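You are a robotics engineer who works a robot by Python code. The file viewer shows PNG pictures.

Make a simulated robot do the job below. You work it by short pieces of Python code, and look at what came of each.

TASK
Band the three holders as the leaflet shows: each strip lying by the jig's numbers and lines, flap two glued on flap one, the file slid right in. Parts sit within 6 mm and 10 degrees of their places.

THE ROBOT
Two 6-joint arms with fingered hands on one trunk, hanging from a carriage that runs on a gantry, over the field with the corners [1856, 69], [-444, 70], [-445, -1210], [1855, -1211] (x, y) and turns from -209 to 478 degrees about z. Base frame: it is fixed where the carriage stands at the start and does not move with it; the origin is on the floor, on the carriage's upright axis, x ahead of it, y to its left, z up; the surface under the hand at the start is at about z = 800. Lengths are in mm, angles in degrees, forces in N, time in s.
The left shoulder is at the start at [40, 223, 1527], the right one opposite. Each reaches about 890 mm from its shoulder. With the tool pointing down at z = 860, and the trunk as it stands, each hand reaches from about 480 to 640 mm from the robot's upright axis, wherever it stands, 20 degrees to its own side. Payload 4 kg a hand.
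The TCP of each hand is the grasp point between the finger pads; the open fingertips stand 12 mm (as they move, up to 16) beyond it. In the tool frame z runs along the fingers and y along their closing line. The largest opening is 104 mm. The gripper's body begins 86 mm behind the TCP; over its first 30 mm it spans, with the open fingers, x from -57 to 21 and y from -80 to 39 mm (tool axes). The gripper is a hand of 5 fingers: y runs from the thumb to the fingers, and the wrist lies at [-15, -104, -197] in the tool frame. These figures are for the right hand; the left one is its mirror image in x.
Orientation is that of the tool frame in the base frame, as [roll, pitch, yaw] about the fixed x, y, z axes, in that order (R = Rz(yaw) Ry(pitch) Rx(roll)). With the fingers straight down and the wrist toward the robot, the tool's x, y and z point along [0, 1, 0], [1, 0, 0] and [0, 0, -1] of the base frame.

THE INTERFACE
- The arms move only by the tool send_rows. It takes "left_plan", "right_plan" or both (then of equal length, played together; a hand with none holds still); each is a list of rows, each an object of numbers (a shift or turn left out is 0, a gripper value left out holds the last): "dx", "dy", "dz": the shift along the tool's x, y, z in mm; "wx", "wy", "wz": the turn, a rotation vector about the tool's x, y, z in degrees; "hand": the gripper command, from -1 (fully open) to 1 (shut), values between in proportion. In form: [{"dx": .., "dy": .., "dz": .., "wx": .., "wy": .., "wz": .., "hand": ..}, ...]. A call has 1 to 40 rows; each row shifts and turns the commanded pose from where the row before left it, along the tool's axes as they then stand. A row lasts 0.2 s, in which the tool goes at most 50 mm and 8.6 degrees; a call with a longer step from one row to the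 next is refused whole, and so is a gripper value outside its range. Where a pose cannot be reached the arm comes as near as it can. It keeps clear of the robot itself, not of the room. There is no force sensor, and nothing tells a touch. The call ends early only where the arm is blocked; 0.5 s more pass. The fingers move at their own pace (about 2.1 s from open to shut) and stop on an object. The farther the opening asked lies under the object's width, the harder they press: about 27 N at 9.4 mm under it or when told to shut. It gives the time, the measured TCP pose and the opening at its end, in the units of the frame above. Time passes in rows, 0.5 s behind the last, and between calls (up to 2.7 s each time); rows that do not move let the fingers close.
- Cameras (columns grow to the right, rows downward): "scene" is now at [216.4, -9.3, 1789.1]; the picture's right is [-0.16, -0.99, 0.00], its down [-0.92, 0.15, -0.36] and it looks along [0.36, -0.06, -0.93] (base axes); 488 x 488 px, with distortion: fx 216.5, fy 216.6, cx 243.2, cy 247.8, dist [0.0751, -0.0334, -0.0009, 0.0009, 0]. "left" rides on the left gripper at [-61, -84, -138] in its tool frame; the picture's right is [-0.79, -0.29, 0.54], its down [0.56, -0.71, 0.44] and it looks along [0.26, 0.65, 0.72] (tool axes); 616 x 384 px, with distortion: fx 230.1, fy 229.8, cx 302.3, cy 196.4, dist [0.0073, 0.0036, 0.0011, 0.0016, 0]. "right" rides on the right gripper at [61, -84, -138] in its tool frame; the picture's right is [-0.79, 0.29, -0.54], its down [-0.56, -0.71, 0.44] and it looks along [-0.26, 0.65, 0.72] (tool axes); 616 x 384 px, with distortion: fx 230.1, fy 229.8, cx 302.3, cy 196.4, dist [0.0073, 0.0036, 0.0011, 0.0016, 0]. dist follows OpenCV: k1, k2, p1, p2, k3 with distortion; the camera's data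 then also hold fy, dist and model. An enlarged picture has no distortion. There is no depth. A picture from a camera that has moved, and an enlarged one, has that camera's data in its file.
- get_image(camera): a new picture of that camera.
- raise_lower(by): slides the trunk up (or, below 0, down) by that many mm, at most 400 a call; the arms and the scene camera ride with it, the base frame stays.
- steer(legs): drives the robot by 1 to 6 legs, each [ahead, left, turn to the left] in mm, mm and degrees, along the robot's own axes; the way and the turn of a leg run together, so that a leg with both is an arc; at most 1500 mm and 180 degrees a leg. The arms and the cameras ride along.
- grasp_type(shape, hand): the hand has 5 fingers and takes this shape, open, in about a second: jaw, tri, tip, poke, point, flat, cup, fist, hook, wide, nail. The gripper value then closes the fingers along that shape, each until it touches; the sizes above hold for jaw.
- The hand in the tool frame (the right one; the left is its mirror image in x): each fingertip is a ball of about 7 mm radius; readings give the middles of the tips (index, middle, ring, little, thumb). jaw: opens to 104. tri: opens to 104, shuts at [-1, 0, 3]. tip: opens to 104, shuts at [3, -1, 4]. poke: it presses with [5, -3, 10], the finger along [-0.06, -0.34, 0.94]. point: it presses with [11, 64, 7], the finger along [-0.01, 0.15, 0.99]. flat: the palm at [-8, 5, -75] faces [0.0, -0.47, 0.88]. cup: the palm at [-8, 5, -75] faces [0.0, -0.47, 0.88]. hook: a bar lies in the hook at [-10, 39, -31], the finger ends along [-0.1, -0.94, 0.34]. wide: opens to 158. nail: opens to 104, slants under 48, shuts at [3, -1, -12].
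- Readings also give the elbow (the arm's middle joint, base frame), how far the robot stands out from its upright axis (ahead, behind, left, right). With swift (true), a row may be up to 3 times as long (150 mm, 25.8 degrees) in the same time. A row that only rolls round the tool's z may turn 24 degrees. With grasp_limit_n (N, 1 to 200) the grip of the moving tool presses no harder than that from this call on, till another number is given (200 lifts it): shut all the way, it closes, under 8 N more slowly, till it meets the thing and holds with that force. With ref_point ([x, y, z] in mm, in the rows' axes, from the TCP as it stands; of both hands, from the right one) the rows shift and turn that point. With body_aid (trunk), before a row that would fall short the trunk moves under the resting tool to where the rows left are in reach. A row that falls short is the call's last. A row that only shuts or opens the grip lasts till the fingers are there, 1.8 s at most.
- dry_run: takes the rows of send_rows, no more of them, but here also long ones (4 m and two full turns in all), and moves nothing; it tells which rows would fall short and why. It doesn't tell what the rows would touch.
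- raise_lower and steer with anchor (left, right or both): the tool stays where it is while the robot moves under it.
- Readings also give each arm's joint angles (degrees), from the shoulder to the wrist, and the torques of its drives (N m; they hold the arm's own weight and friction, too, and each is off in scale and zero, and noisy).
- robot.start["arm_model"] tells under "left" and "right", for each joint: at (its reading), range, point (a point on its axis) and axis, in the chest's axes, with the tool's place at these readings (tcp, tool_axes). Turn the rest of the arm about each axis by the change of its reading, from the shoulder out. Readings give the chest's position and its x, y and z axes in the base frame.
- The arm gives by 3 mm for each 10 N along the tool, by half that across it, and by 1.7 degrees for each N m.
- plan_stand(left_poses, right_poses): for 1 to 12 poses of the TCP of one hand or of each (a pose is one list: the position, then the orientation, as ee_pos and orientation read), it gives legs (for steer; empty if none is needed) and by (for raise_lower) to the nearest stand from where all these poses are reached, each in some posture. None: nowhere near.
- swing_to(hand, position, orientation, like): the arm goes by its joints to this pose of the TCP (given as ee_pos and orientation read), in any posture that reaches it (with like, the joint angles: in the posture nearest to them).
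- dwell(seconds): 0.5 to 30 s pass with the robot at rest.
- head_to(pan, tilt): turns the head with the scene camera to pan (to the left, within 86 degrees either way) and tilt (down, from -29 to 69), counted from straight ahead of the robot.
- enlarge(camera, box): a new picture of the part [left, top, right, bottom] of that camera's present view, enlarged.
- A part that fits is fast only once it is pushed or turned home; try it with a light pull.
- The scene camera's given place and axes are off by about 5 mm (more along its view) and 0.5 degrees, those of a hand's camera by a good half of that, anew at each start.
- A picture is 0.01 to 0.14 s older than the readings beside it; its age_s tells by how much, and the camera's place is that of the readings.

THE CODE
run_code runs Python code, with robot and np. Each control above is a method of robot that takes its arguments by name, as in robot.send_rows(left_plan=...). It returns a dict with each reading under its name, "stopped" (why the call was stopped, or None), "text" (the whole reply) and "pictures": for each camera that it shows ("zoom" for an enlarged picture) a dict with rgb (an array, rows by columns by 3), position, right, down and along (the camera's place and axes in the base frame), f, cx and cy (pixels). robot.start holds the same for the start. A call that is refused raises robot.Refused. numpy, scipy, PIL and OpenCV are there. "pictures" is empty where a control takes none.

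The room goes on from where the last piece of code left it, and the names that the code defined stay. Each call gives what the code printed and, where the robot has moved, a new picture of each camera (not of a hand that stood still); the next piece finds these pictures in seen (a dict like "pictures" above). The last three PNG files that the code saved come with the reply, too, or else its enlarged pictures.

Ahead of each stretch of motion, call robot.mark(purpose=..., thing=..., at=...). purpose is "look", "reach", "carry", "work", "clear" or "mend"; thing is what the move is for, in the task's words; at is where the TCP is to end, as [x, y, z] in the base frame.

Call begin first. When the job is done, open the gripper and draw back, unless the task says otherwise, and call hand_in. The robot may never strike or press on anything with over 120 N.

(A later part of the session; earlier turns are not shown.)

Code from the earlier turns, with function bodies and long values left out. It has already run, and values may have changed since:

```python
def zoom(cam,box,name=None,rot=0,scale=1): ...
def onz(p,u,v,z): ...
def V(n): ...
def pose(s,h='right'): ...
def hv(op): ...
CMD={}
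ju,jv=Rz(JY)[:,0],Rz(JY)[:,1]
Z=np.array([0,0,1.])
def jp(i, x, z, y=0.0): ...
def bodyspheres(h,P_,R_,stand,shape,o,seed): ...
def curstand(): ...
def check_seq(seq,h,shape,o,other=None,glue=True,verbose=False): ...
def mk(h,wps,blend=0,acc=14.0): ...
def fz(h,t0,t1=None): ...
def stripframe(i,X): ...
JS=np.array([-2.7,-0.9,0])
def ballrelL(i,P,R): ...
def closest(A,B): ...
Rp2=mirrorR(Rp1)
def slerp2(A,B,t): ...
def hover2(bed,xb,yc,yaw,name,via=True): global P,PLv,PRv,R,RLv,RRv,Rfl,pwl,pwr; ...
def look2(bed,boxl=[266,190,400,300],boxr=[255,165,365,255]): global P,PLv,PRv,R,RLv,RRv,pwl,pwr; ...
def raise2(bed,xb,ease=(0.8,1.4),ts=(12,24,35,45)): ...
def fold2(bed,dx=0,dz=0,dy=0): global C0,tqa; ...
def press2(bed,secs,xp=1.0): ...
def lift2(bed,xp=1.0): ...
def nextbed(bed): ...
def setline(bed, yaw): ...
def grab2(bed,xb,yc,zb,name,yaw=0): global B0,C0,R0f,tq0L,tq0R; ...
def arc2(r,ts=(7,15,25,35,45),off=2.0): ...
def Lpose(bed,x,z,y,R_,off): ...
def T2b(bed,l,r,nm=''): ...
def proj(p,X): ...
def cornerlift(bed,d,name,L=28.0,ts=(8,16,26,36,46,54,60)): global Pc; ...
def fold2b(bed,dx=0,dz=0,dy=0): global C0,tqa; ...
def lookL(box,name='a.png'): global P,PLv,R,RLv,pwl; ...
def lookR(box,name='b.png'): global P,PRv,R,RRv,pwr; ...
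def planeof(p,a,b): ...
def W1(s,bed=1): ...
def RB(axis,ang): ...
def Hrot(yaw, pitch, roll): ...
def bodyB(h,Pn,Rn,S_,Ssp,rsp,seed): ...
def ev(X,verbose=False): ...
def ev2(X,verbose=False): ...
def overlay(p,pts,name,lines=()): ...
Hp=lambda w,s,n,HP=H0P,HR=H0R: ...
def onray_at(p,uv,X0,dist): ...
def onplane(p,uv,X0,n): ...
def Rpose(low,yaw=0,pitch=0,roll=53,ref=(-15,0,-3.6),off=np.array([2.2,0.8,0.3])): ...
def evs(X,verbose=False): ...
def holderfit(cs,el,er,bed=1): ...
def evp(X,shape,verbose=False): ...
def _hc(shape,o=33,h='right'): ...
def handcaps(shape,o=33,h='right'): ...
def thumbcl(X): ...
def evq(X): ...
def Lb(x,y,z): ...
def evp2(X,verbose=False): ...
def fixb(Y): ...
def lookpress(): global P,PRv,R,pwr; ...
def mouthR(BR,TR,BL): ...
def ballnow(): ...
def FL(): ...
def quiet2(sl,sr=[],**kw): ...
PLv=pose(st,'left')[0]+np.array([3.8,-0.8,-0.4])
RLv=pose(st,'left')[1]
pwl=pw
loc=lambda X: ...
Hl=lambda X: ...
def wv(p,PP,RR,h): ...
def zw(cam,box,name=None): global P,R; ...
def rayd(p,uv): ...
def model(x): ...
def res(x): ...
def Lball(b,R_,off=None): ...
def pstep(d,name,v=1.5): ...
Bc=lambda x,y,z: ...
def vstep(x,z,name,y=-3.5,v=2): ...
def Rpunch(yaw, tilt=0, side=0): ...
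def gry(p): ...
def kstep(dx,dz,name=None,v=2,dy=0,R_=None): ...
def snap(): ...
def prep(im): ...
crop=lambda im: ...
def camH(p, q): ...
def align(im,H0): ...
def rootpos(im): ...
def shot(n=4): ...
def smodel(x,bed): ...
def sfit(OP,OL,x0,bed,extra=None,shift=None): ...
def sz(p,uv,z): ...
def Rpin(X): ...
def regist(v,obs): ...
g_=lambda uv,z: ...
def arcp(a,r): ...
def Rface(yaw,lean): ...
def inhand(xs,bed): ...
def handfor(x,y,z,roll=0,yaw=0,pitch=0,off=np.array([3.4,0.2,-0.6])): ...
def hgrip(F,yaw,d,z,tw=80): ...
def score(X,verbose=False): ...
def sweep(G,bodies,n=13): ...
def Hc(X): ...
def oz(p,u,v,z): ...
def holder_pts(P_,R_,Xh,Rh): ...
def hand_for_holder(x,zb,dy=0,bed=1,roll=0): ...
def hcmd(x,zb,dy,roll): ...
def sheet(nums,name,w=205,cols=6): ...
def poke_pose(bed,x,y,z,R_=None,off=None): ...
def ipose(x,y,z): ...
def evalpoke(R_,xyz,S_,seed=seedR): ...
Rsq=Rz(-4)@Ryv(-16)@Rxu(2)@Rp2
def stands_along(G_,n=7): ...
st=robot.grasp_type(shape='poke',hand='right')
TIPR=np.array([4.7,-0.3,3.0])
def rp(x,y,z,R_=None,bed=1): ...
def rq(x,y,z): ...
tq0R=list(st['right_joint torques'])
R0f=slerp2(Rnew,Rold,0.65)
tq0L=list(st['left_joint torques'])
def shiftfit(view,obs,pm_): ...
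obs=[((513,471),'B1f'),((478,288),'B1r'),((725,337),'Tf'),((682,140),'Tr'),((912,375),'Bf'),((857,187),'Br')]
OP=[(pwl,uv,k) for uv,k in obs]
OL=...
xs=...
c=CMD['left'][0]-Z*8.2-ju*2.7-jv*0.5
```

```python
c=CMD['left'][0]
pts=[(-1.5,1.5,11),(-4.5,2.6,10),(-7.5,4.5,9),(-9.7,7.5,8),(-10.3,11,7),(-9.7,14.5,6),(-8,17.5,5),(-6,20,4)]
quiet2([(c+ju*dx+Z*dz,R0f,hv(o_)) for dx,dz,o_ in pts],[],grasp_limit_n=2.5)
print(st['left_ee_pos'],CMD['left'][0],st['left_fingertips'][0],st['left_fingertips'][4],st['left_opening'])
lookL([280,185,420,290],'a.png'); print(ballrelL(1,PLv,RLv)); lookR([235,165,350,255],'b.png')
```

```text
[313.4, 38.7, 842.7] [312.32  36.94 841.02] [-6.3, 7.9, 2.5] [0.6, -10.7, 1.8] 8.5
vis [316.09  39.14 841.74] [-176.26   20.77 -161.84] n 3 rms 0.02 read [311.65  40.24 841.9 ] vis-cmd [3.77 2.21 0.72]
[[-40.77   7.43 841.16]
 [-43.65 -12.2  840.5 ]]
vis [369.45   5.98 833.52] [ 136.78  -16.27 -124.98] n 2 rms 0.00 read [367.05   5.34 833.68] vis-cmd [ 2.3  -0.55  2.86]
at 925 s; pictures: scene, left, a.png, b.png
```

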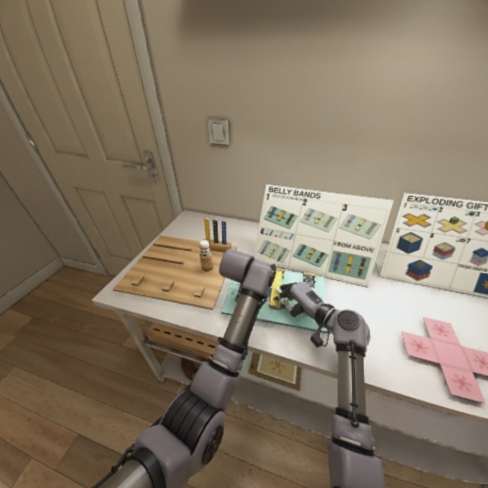

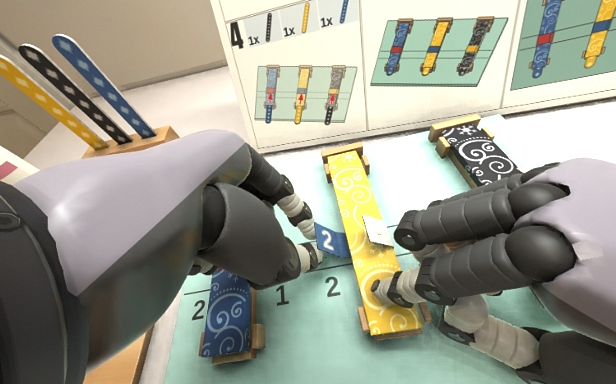

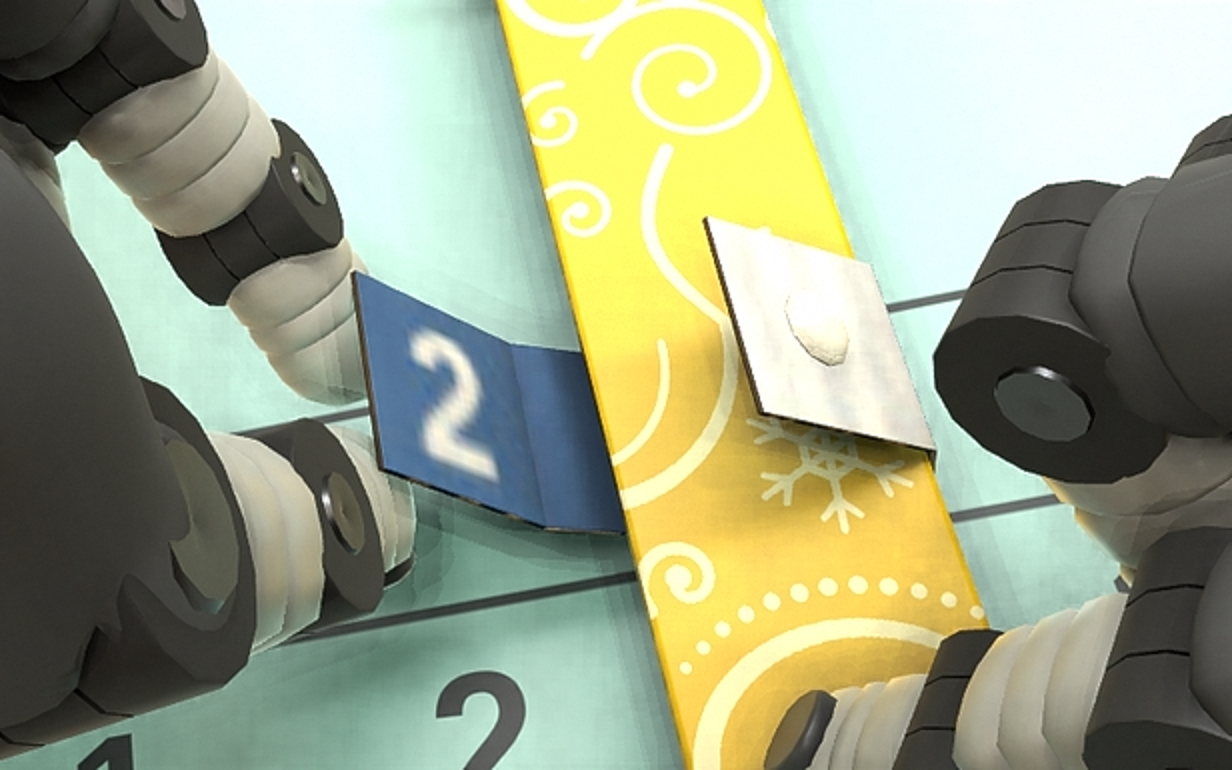

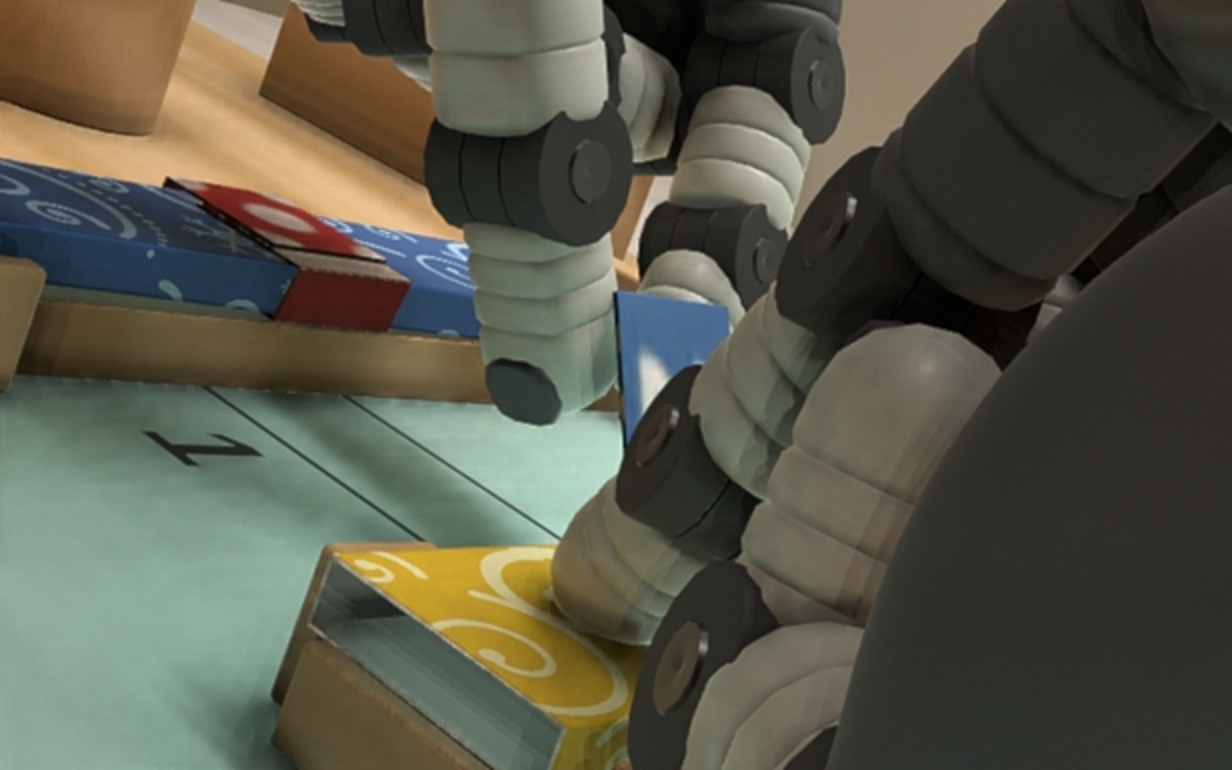

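```python
bm=ballrelL(1,PLv,RLv).mean(0); c=CMD['left'][0]
def lq(x,z,y=-3.2): return c+ju*(x-bm[0])+jv*(y-bm[1])+Z*(z-bm[2])
print('pin',fz('right',tq0R)[1])
sl=[(p,R_,hv(2)) for p,R_,g in mk('left',[dict(p=lq(-31,841.5),v=3.5),dict(p=lq(-20.5,843),v=3)],blend=3)]
quiet2(sl,[],grasp_limit_n=3)
print(st['left_fingertips'][0],st['left_fingertips'][4],st['left_opening'])
lookL([280,190,390,280],'a.png'); print(ballrelL(1,PLv,RLv)); lookR([250,175,340,255],'b.png')
```

```text
pin [3.5 4.2 nan 4.4 4.3 4.6 nan]
[-6.0, 3.9, 4.3] [1.5, -6.9, 1.2] 0.0
vis [337.17  39.43 843.1 ] [-176.25   20.77 -161.83] n 3 rms 0.02 read [332.19  40.1  842.68] vis-cmd [ 3.16  1.25 -0.09]
[[-18.6    1.77 840.98]
 [-24.42 -10.39 841.87]]
vis [369.37   6.03 833.64] [ 136.76  -16.26 -124.96] n 2 rms 0.00 read [366.9    4.74 833.54] vis-cmd [ 2.23 -0.5   2.98]
at 927 s; pictures: scene, left, a.png, b.png
```

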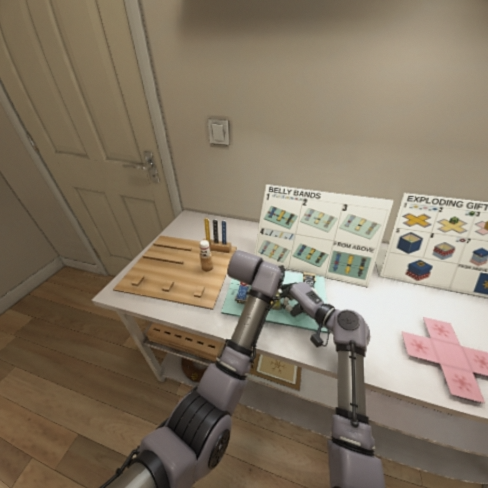

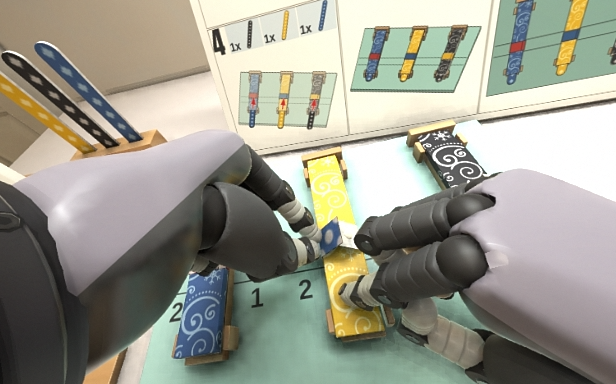

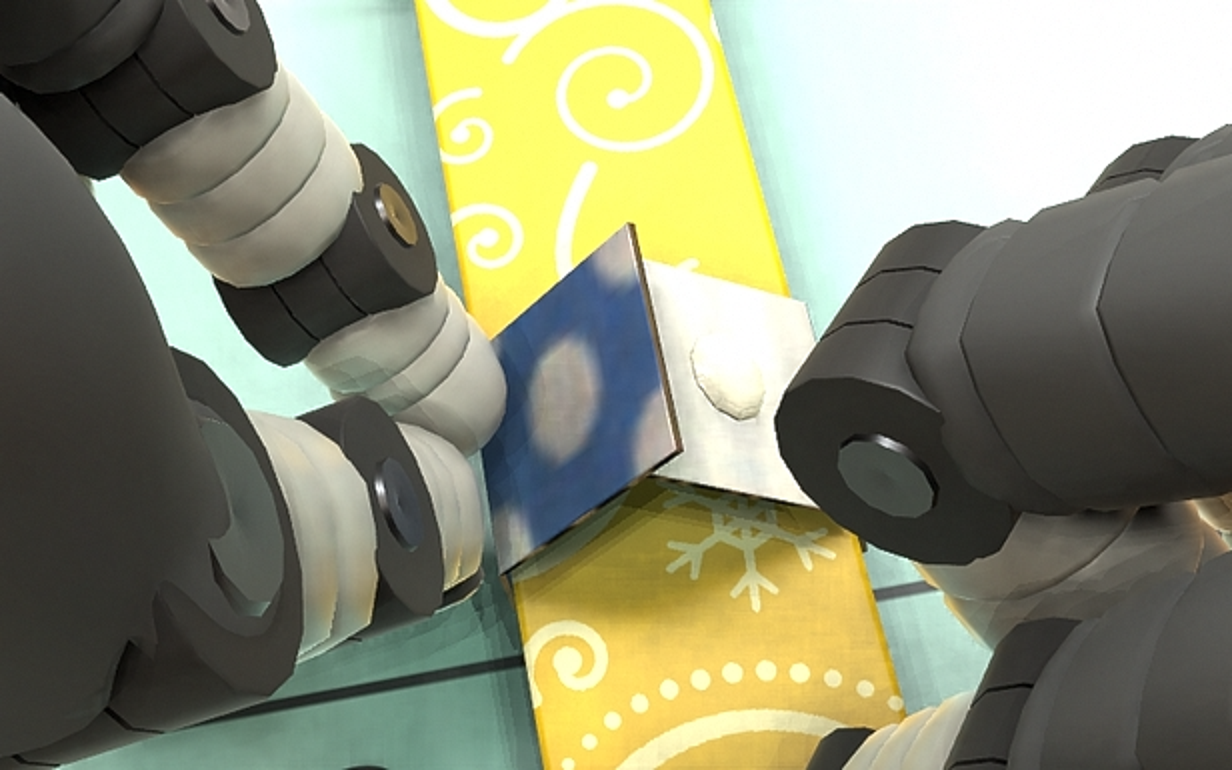

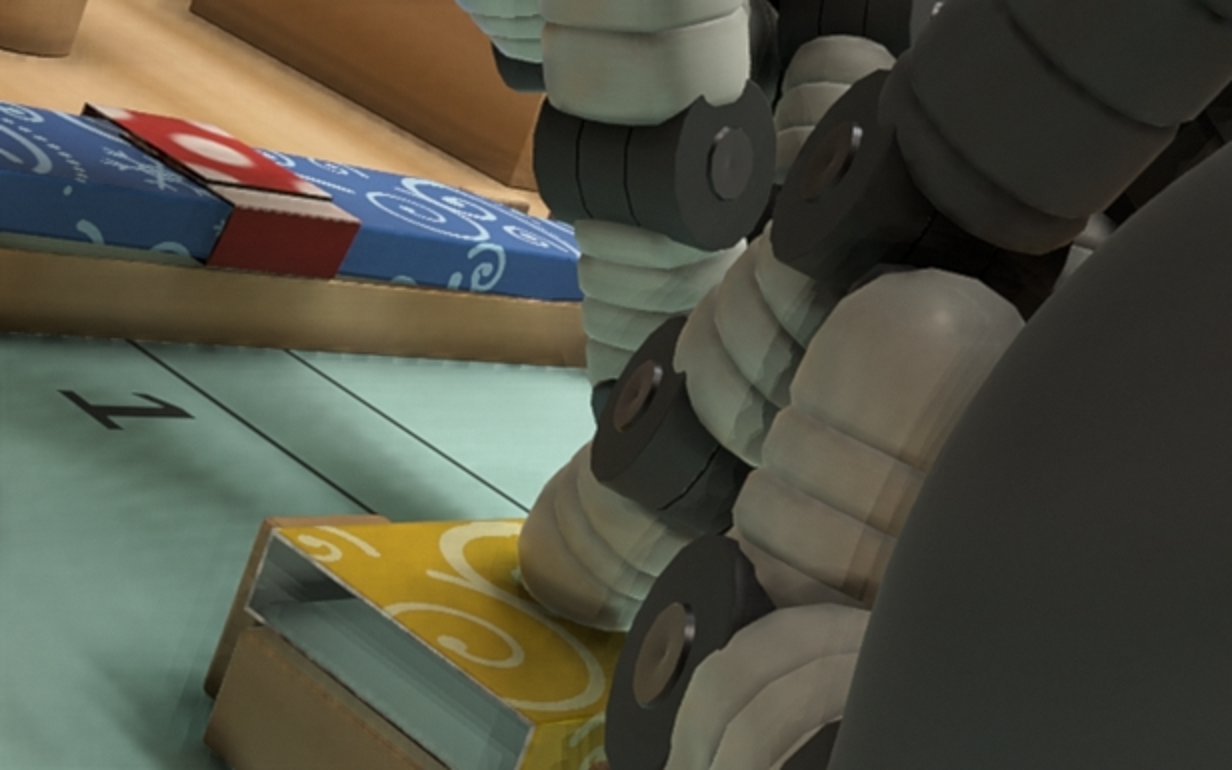

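```python
bm=ballrelL(1,PLv,RLv).mean(0); c=CMD['left'][0]
sl=[(p,R_,hv(2)) for p,R_,g in mk('left',[dict(p=lq(-13,843,-3.5),v=2.8),dict(p=lq(-5,842.6,-3),v=2.5),dict(p=lq(-1.5,841,-2.7),v=2)],blend=2)]
Ar=bodyspheres('right',*pose(st,'right'),curstand(),'poke',0,st['right_joint angles'])
check_seq(sl+[(lq(-1,835,-2.7),R0f,0)],'left','tip',2,other=Ar[:2])
quiet2(sl,[],grasp_limit_n=3)
print(st['left_fingertips'][0],st['left_fingertips'][4],st['left_opening'],fz('right',tq0R)[1])
lookL([270,200,370,290],'a.png'); print(ballrelL(1,PLv,RLv))
```

```text
min qual 5 obst -6 other 8
[-6.0, 3.9, 4.3] [1.8, -4.9, 1.5] 0.0 [2.9 2.5 nan 4.8 3.5 5.4 nan]
vis [356.66  44.61 846.29] [-176.44   20.91 -161.93] n 2 rms 0.01 read [351.93  44.51 846.81] vis-cmd [2.88 2.94 3.53]
[[  1.3    5.09 844.2 ]
 [ -5.09  -5.17 844.53]]
at 929 s; pictures: scene, left, a.png
```

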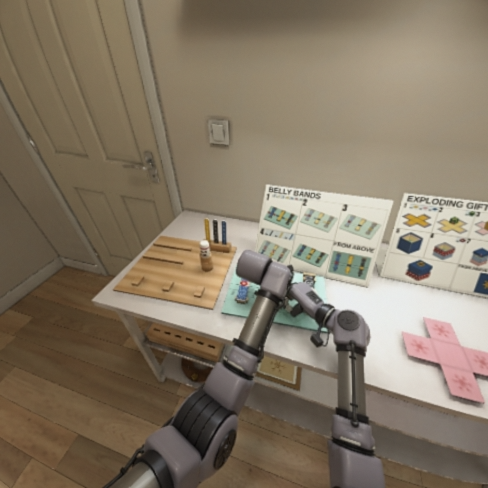

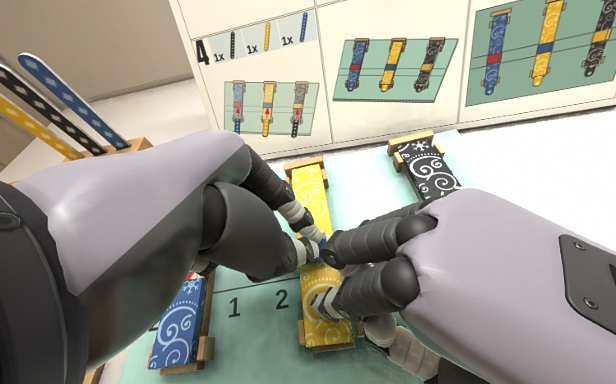

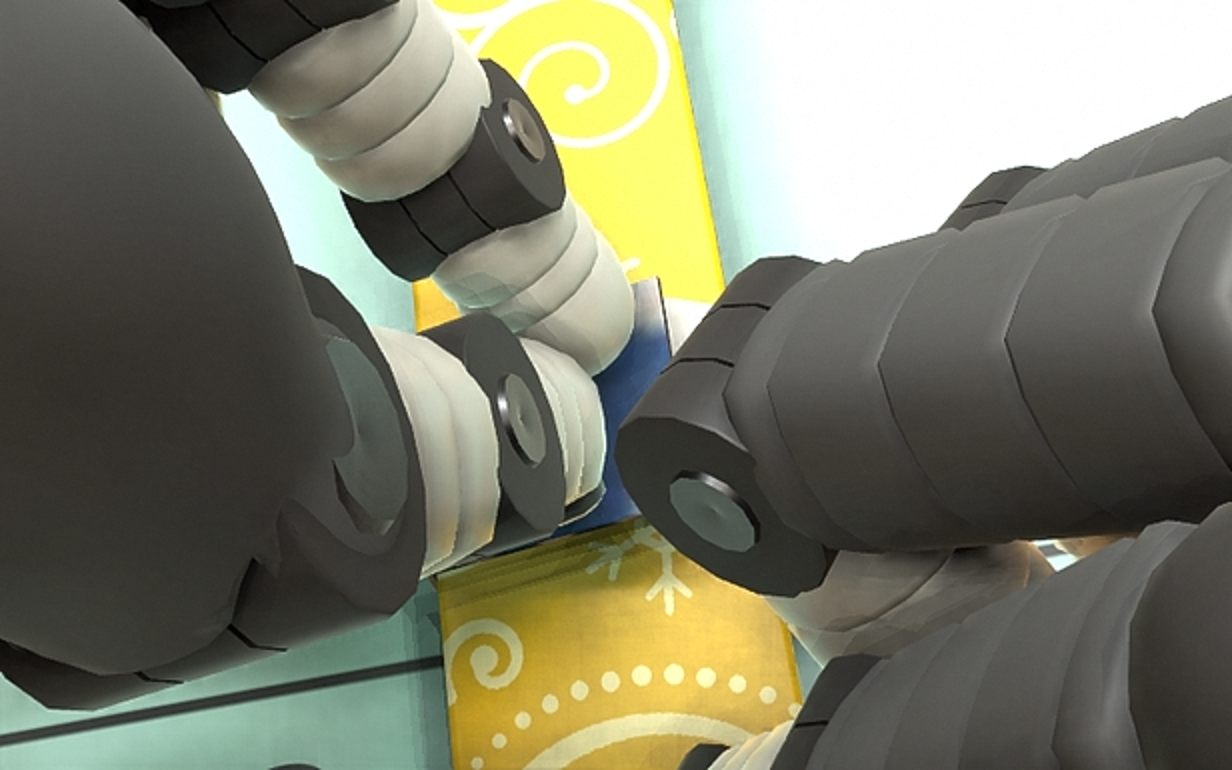

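```python
print(st['left_joint torques'],tq0L,st['left_joint angles'],fz('left',tq0L))
print(st['left_ee_pos'],CMD['left'][0],st['right_ee_pos'],CMD['right'][0])
for nm,uv,y in [('Er',(659,278),8.3),('B2f',(437,575),-12.7),('edge',(640,518),-12.7),('f1rear',(700,302),8.3)]:
    print(nm,stripframe(1,onplane(pwl,uv,W1([0,y,830]),jv)).round(1))
lookR([230,170,340,270],'b.png')
z_=zoom('scene',[262,270,310,318],'c.png',scale=1.6)
```

```text
[18.99, -4.9, -0.04, 5.72, -0.14, 0.41, -0.05] [20.83, -3.07, 0.19, 7.76, -0.79, 0.67, -0.02] [50.3, -17.7, 0.0, 63.9, -13.2, -76.3, 35.9] (array([ 0.69, -0.09,  0.  ,  0.4 , -0.03,  0.12,  0.02]), array([  2.7, -20.6,   nan,   5.1,  21.4,   2.1,   nan]))
[352.0, 44.9, 847.3] [353.78  41.68 842.76] [367.8, 6.7, 833.3] [367.15   6.53 830.66]
Er [  9.    8.3 839.9]
B2f [-15.1 -12.7 834. ]
edge [  3.6 -12.7 838.6]
f1rear [ 12.    8.3 833.5]
vis [369.43   6.46 833.62] [ 136.77  -16.24 -124.98] n 2 rms 0.00 read [367.05   5.07 833.42] vis-cmd [ 2.28 -0.06  2.96]
at 929 s; pictures: b.png, c.png
```

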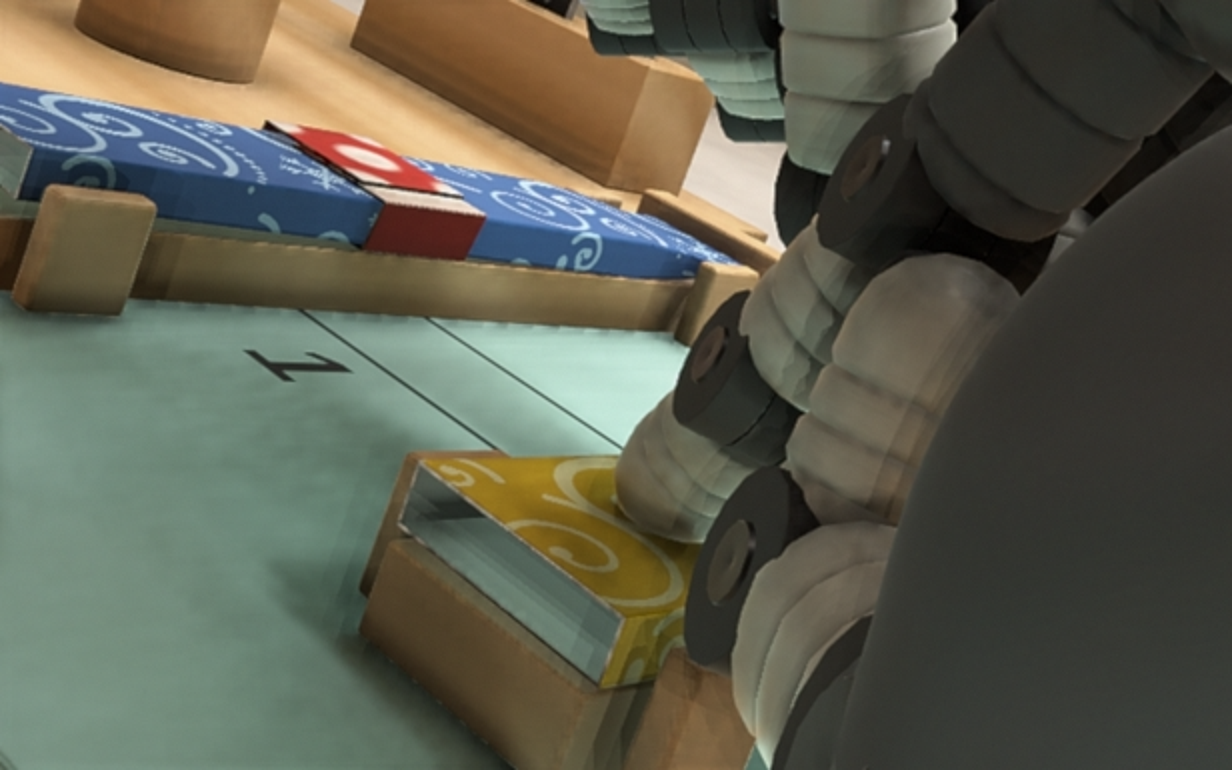

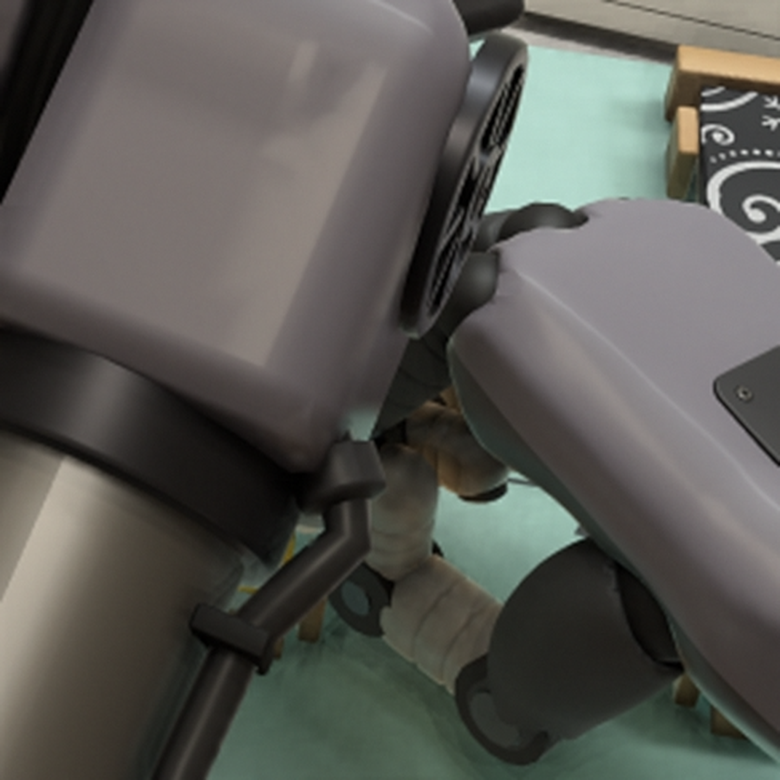

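```python
z_=zoom('left',[292,240,342,275],'a.png',scale=2)
tqa=tq0L; print(FL())
Al=bodyspheres('left',*pose(st,'left'),curstand(),'tip',2,st['left_joint angles']); Ar=bodyspheres('right',*pose(st,'right'),curstand(),'poke',0,st['right_joint angles'])
print(closest(Al,Ar))
D=np.linalg.norm(Al[0][:,None]-Ar[0][None],axis=2)-Al[1][:,None]-Ar[1][None]
for k in np.argsort(D.ravel())[:6]:
    i,j=np.unravel_index(k,D.shape); print(D[i,j].round(1),stripframe(1,Al[0][i]-JS).round(),Al[1][i],stripframe(1,Ar[0][j]-JS).round(),Ar[1][j])
print(st['text'][:900])
```

```text
[ 3.1  0.5 -3.8]
(np.float64(13.7), array([100., -20., 873.]), np.float64(13.0), array([128., -47., 868.]), np.float64(12.0))
13.7 [-10. -20. 873.] 13.0 [ 18. -47. 868.] 12.0
13.8 [-10. -20. 873.] 13.0 [ 27. -29. 872.] 11.0
14.8 [-10. -20. 873.] 13.0 [ 27. -29. 872.] 10.0
16.9 [-10. -20. 873.] 13.0 [  9. -44. 850.] 8.0
17.7 [-10. -20. 873.] 13.0 [ 18. -47. 868.] 8.0
18.2 [-10. -20. 873.] 8.5 [ 18. -47. 868.] 12.0
clock: 928.7
left_ee_pos: [352.0, 44.9, 847.3]
left_orientation: [-176.4, 20.9, -162.0]
left_opening: 0.0
left_shape: tip
left_fingertips: [[-6.0, 3.9, 4.3], [9.3, -4.5, -52.5], [25.5, -5.8, -59.8], [40.8, -8.1, -67.2], [1.8, -4.9, 1.5]]
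left_joint angles: [50.3, -17.7, 0.0, 63.9, -13.2, -76.3, 35.9]
left_joint torques: [18.99, -4.9, -0.04, 5.72, -0.14, 0.41, -0.05]
left_elbow: [296.7, -369.2, 927.8]
right_ee_pos: [367.8, 6.7, 833.3]
right_orientation: [136.7, -16.0, -125.0]
right_opening: 0.0
right_shape: poke
right_fingertips: [[6.1, 2.4, 4.0], [-10.2, -3.8, -47.2], [-26.4, -7.7, -54.8], [-41.8, -9.4, -61.6], [5.7, -3.9, -41.3]]
right_joint angles: [41.6, -13.3, 0.0, 66.7, 57.2, -61.4, -46.3]
right_joint torques: [14.94, -4.62, 0.5, 3.83, -0.03, -0.02, 0.0]
right_elbow: [557.0, -407.3, 878.4]
left joints allow a turn about the tool's z of: [90.0, -50.0]
right joints allow a turn about
at 929 s; pictures: a.png
```

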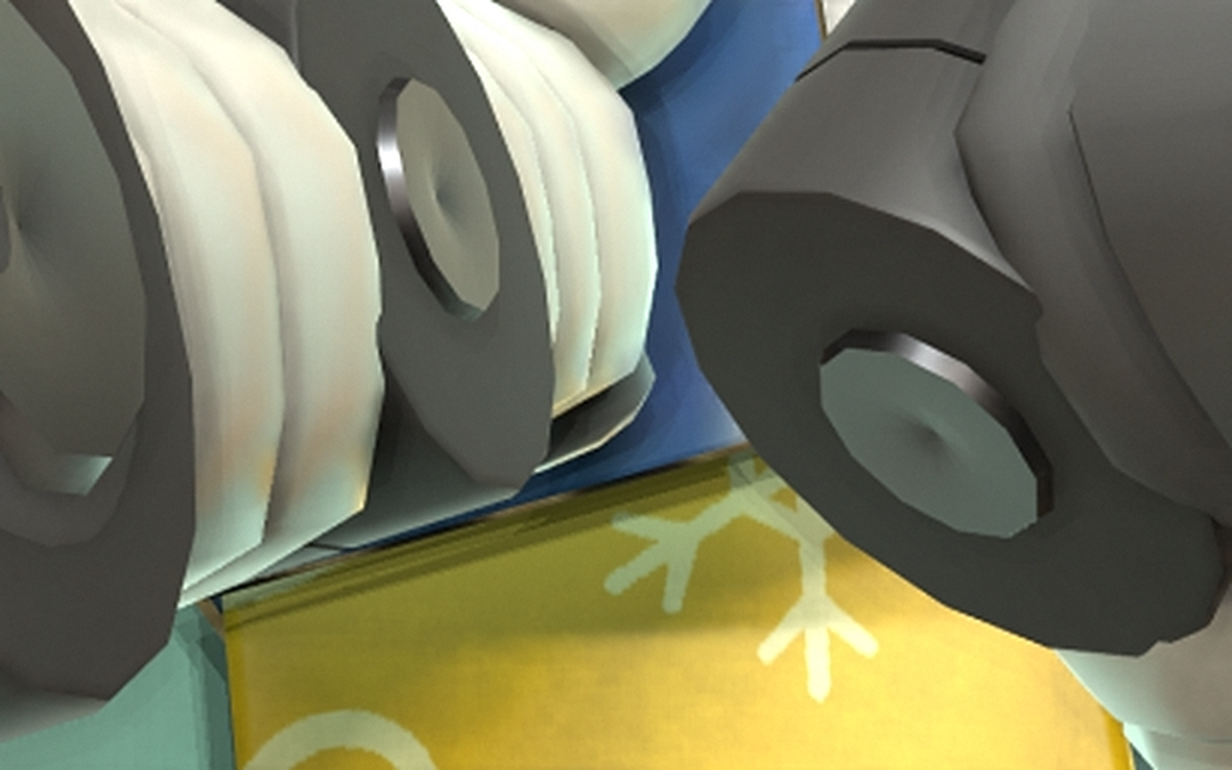

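```python
for uv in [(414,283),(438,590),(452,768),(675,0),(722,285),(800,700)]: print(uv,stripframe(1,onz(pwl,uv[0]/2,uv[1]/2,829.8)).round(1))
print('snow',stripframe(1,onz(pwl,663/2,520/2,829.8)).round(1))
for y in (-13.7,-12.7,-11.7,-10.7):
    print(y,[stripframe(1,onplane(pwl,uv,W1([0,y+dy,830]),jv)).round(1)[[0,2]].tolist() for uv,dy in [((428,577),0),((440,590),0),((640,518),0),((659,278),21),((636,281),21),((415,332),21),((665,298),21),((712,303),21)]])
lookL([300,210,345,260],'a.png')
```

```text
(414, 283) [-15.2  18.  829.8]
(438, 590) [-16.  -12.5 829.8]
(452, 768) [-16.3 -27.8 829.8]
(675, 0) [ 15.6  44.6 829.8]
(722, 285) [ 14.3  11.4 829.8]
(800, 700) [ 13.6 -27.2 829.8]
snow [  4.9 -10.  829.8]
-13.7 [[-15.4, 836.7], [-15.2, 833.0], [3.8, 841.3], [9.1, 841.9], [7.1, 842.2], [-13.6, 840.8], [9.1, 837.8], [13.1, 834.9]]
-12.7 [[-16.0, 833.9], [-15.7, 830.2], [3.6, 838.6], [9.0, 839.9], [6.9, 840.2], [-14.0, 838.8], [9.0, 835.7], [13.1, 832.9]]
-11.7 [[-16.5, 831.1], [-16.2, 827.3], [3.4, 835.9], [8.9, 837.9], [6.8, 838.2], [-14.3, 836.8], [8.9, 833.7], [13.0, 830.8]]
-10.7 [[-17.0, 828.4], [-16.8, 824.5], [3.2, 833.2], [8.8, 836.0], [6.7, 836.3], [-14.7, 834.8], [8.8, 831.7], [13.0, 828.7]]
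vis [356.66  44.61 846.29] [-176.44   20.91 -161.93] n 2 rms 0.01 read [351.93  44.51 846.81] vis-cmd [2.88 2.94 3.53]
at 929 s; pictures: a.png
```

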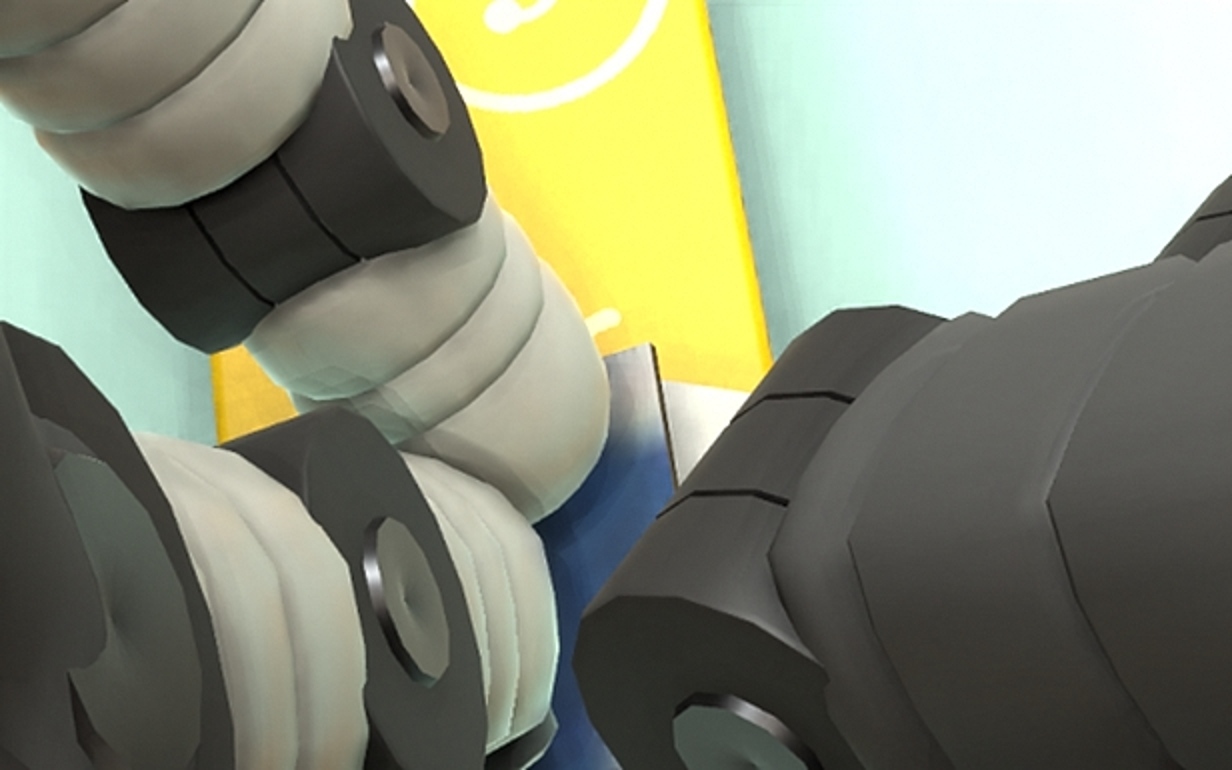

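```python
bm=ballrelL(1,PLv,RLv).mean(0)
robot.mark(purpose='mend',thing='flap two of the blue strip',at=[float(v) for v in lq(-24,843).round()] if False else [float(v) for v in (CMD['left'][0]-ju*22).round()])
c=CMD['left'][0]
sl=[(p,R_,hv(2)) for p,R_,g in mk('left',[dict(p=c+Z*6.5-ju*3,v=2.5),dict(p=c+Z*7-ju*12,v=3.5),dict(p=c+Z*2.5-ju*23,v=3.5)],blend=3)]
quiet2(sl,[],grasp_limit_n=3)
print(st['left_joint torques'],fz('right',tq0R)[1])
lookL([290,190,400,280],'a.png'); print(ballrelL(1,PLv,RLv)); lookR([250,175,340,255],'b.png')
```

```text
[20.74, -3.15, -0.29, 7.78, -0.64, 0.74, -0.06] [3.5 1.8 nan 3.7 3.9 5.6 nan]
vis [335.58  40.71 845.33] [-176.38   20.87 -161.94] n 3 rms 0.05 read [331.52  41.06 844.74] vis-cmd [4.7  1.22 0.06]
[[-20.05   3.2  843.22]
 [-26.45  -7.05 843.58]]
vis [369.63   6.24 833.61] [ 136.77  -16.24 -124.98] n 2 rms 0.00 read [367.16   4.88 833.43] vis-cmd [ 2.49 -0.29  2.95]
at 931 s; pictures: scene, left, a.png, b.png
```

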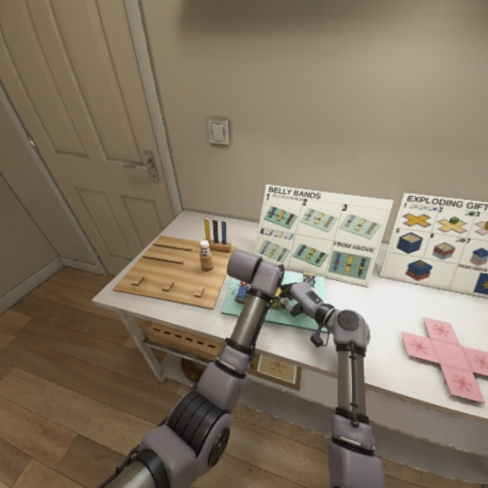

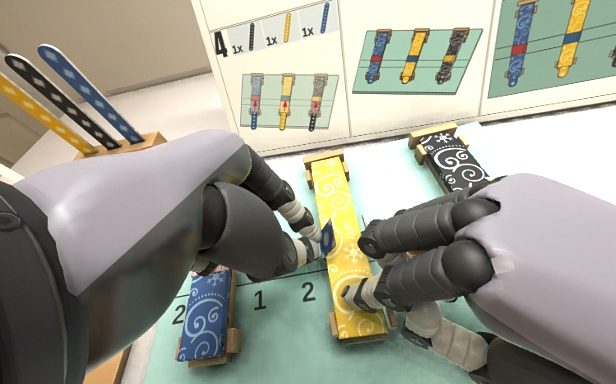

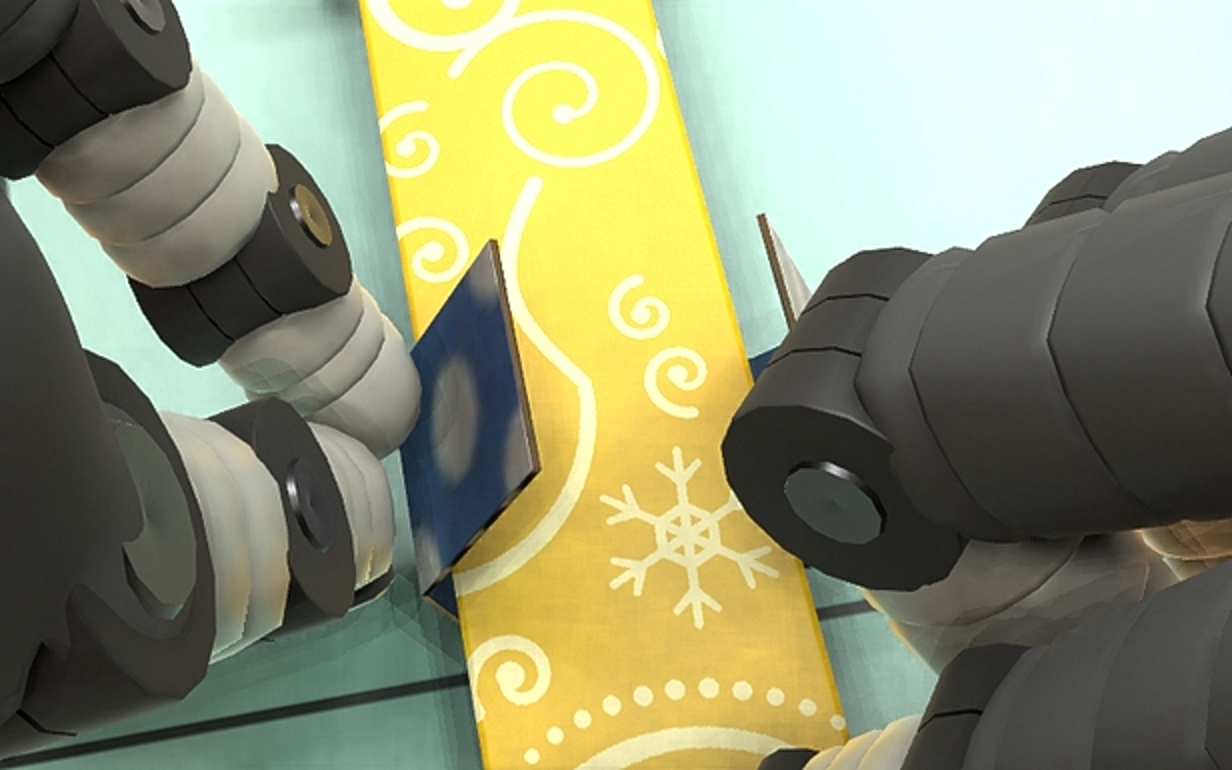

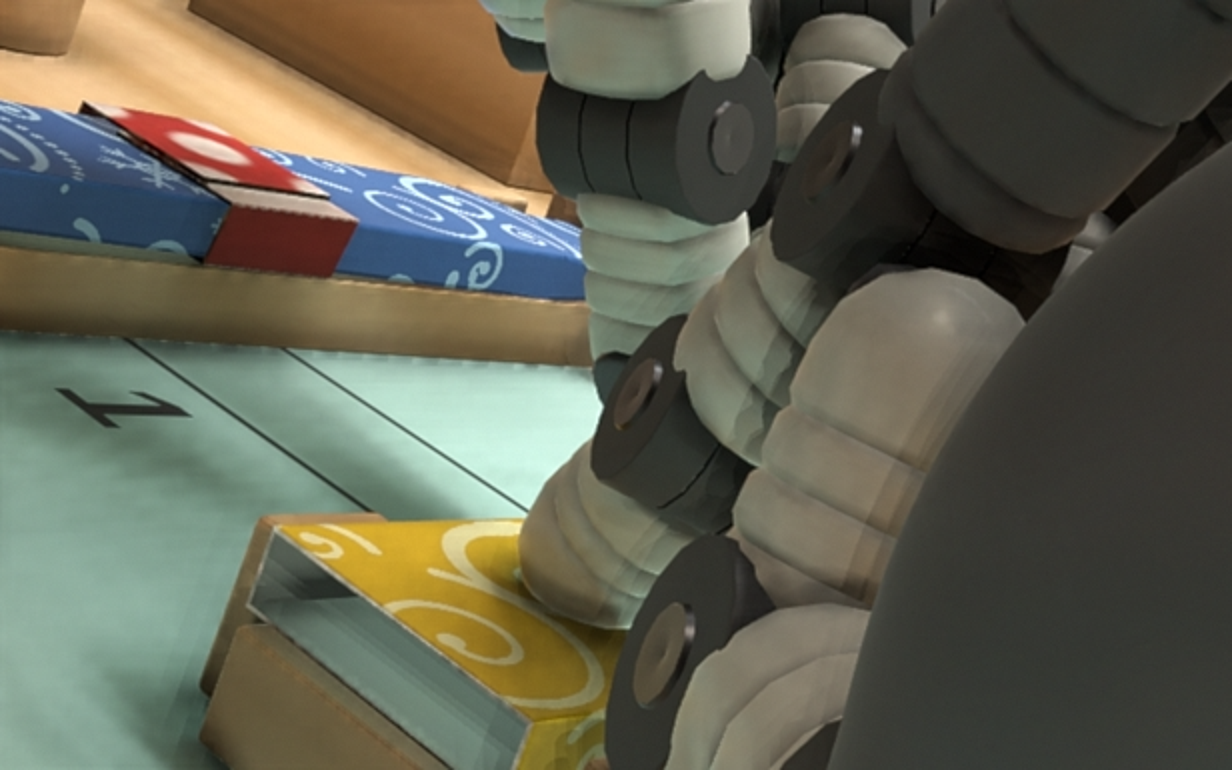

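```python
for y in (8.3,9.3):
    print(y,[stripframe(1,onplane(pwl,uv,W1([0,y+dy,830]),jv)).round(1)[[0,2]].tolist() for uv,dy in [((762,213),0),((807,298),0),((750,358),0),((778,347),0),((494,240),0),((540,470),-21),((425,596),-21),((457,618),-21)]])
SS=curstand(); qL=st['left_joint angles']; qR=st['right_joint angles']
def Lbody(x,y,z,R_=None,o=2): 
    R_=R0f if R_ is None else R_
    return bodyspheres('left',Lpose(1,x,z,y,R_,-JS),R_,SS,'tip',o,qL)
def Rbody(x,y,z,R_): return bodyspheres('right',jp(1,x,z,y)+JS-R_@TIPR,R_,SS,'poke',0,qR)
for nm,R_ in [('Rsq',Rsq),('mid',slerp2(Rsq,Rp2,0.5)),('Rp2',Rp2)]:
    b=Rbody(21.5,-2,829,R_); print(nm,'qual',round(b[3]),[round(v,1) for v in evalpoke(R_,(21.5,-2,829),SS)[1:3]],[round(v,1) for v in evalpoke(R_,(33,-2,829),SS)[1:3]])
    for L in [(-3,-44,836),(-8,-44,836),(-3,38,836),(-8,38,836),(-2,-3,836),(-5,-3,836)]:
        a=Lbody(*L); print('   ',L,round(a[3]),closest(a,b))
```

```text
8.3 [[16.7, 851.2], [20.8, 834.1], [15.6, 824.1], [18.2, 825.2], [-5.7, 855.7], [-5.9, 856.2], [-18.0, 834.5], [-16.1, 827.8]]
9.3 [[17.0, 849.4], [21.1, 832.1], [15.8, 821.9], [18.5, 823.1], [-5.7, 854.0], [-6.0, 853.9], [-18.2, 831.8], [-16.2, 825.0]]
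Rsq qual 9 [np.float64(8.5), np.float64(14.5)] [np.float64(12.6), np.float64(15.1)]
    (-3, -44, 836) -6 (np.float64(20.7), array([102., -27., 852.]), np.float64(10.0), array([134.,  -6., 848.]), np.float64(8.0))
    (-8, -44, 836) -5 (np.float64(25.0), array([ 97., -27., 852.]), np.float64(10.0), array([134.,  -6., 848.]), np.float64(8.0))
    (-3, 38, 836) 4 (np.float64(20.6), array([ 91.,  -9., 908.]), np.float64(20.0), array([141., -13., 891.]), np.float64(12.0))
    (-8, 38, 836) 5 (np.float64(25.3), array([ 86.,  -9., 908.]), np.float64(20.0), array([141., -13., 891.]), np.float64(12.0))
    (-2, -3, 836) 5 (np.float64(9.0), array([110.,   7., 836.]), np.float64(7.5), array([131.,  -3., 829.]), np.float64(8.0))
    (-5, -3, 836) 6 (np.float64(11.7), array([107.,   7., 836.]), np.float64(7.5), array([131.,  -3., 829.]), np.float64(8.0))
mid qual 10 [np.float64(5.6), np.float64(9.4)] [np.float64(5.2), np.float64(9.5)]
    (-3, -44, 836) -6 (np.float64(23.3), array([102., -27., 852.]), np.float64(10.0), array([137.,  -6., 848.]), np.float64(8.0))
    (-8, -44, 836) -5 (np.float64(27.1), array([104., -34., 836.]), np.float64(7.5), array([131.,  -3., 829.]), np.float64(8.0))
    (-3, 38, 836) 4 (np.float64(25.7), array([ 99.,  17., 863.]), np.float64(13.0), array([137.,  -6., 848.]), np.float64(8.0))
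    (-8, 38, 836) 5 (np.float64(29.4), array([100.,  31., 835.]), np.float64(8.5), array([131.,  -3., 829.]), np.float64(8.0))
    (-2, -3, 836) 5 (np.float64(8.9), array([110.,   7., 836.]), np.float64(7.5), array([131.,  -3., 829.]), np.float64(8.0))
    (-5, -3, 836) 6 (np.float64(11.6), array([107.,   7., 836.]), np.float64(7.5), array([131.,  -3., 829.]), np.float64(8.0))
Rp2 qual 3 [np.float64(-3.3), np.float64(4.4)] [np.float64(-3.3), np.float64(3.9)]
    (-3, -44, 836) -6 (np.float64(24.0), array([109., -34., 836.]), np.float64(7.5), array([131.,  -3., 829.]), np.float64(8.0))
    (-8, -44, 836) -5 (np.float64(27.0), array([104., -34., 836.]), np.float64(7.5), array([131.,  -3., 829.]), np.float64(8.0))
    (-3, 38, 836) 4 (np.float64(26.2), array([105.,  31., 835.]), np.float64(8.5), array([131.,  -3., 829.]), np.float64(8.0))
    (-8, 38, 836) 5 (np.float64(29.4), array([100.,  31., 835.]), np.float64(8.5), array([131.,  -3., 829.]), np.float64(8.0))
    (-2, -3, 836) 5 (np.float64(8.9), array([110.,   7., 836.]), np.float64(7.5), array([131.,  -3., 829.]), np.float64(8.0))
    (-5, -3, 836) 6 (np.float64(11.6), array([107.,   7., 836.]), np.float64(7.5), array([131.,  -3., 829.]), np.float64(8.0))
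at 931 s; pictures: none, as the robot has not moved
```

```python
bm=ballrelL(1,PLv,RLv).mean(0); c=CMD['left'][0]
robot.mark(purpose='mend',thing='yellow holder',at=[float(v) for v in lq(-4,834,44).round()])
sl=[(p,R_,hv(2)) for p,R_,g in mk('left',[dict(p=lq(-35,846,2),v=7,b=6),dict(p=lq(-33,848,40),v=12,b=12),dict(p=lq(-4.5,846,45),v=10,b=5),dict(p=lq(-4,838.5,44),v=4)],blend=6)]
check_seq(sl,'left','tip',2,other=Ar[:2])
quiet2(sl,[],grasp_limit_n=5)
tqa=list(st['left_joint torques'])
lookL([290,210,420,320],'a.png'); print(ballrelL(1,PLv,RLv))
```

```text
min qual 2 obst -2 other 32
no vis
[[ -1.77  49.36 839.12]
 [ -8.17  39.11 839.44]]
at 933 s; pictures: scene, left, a.png
```

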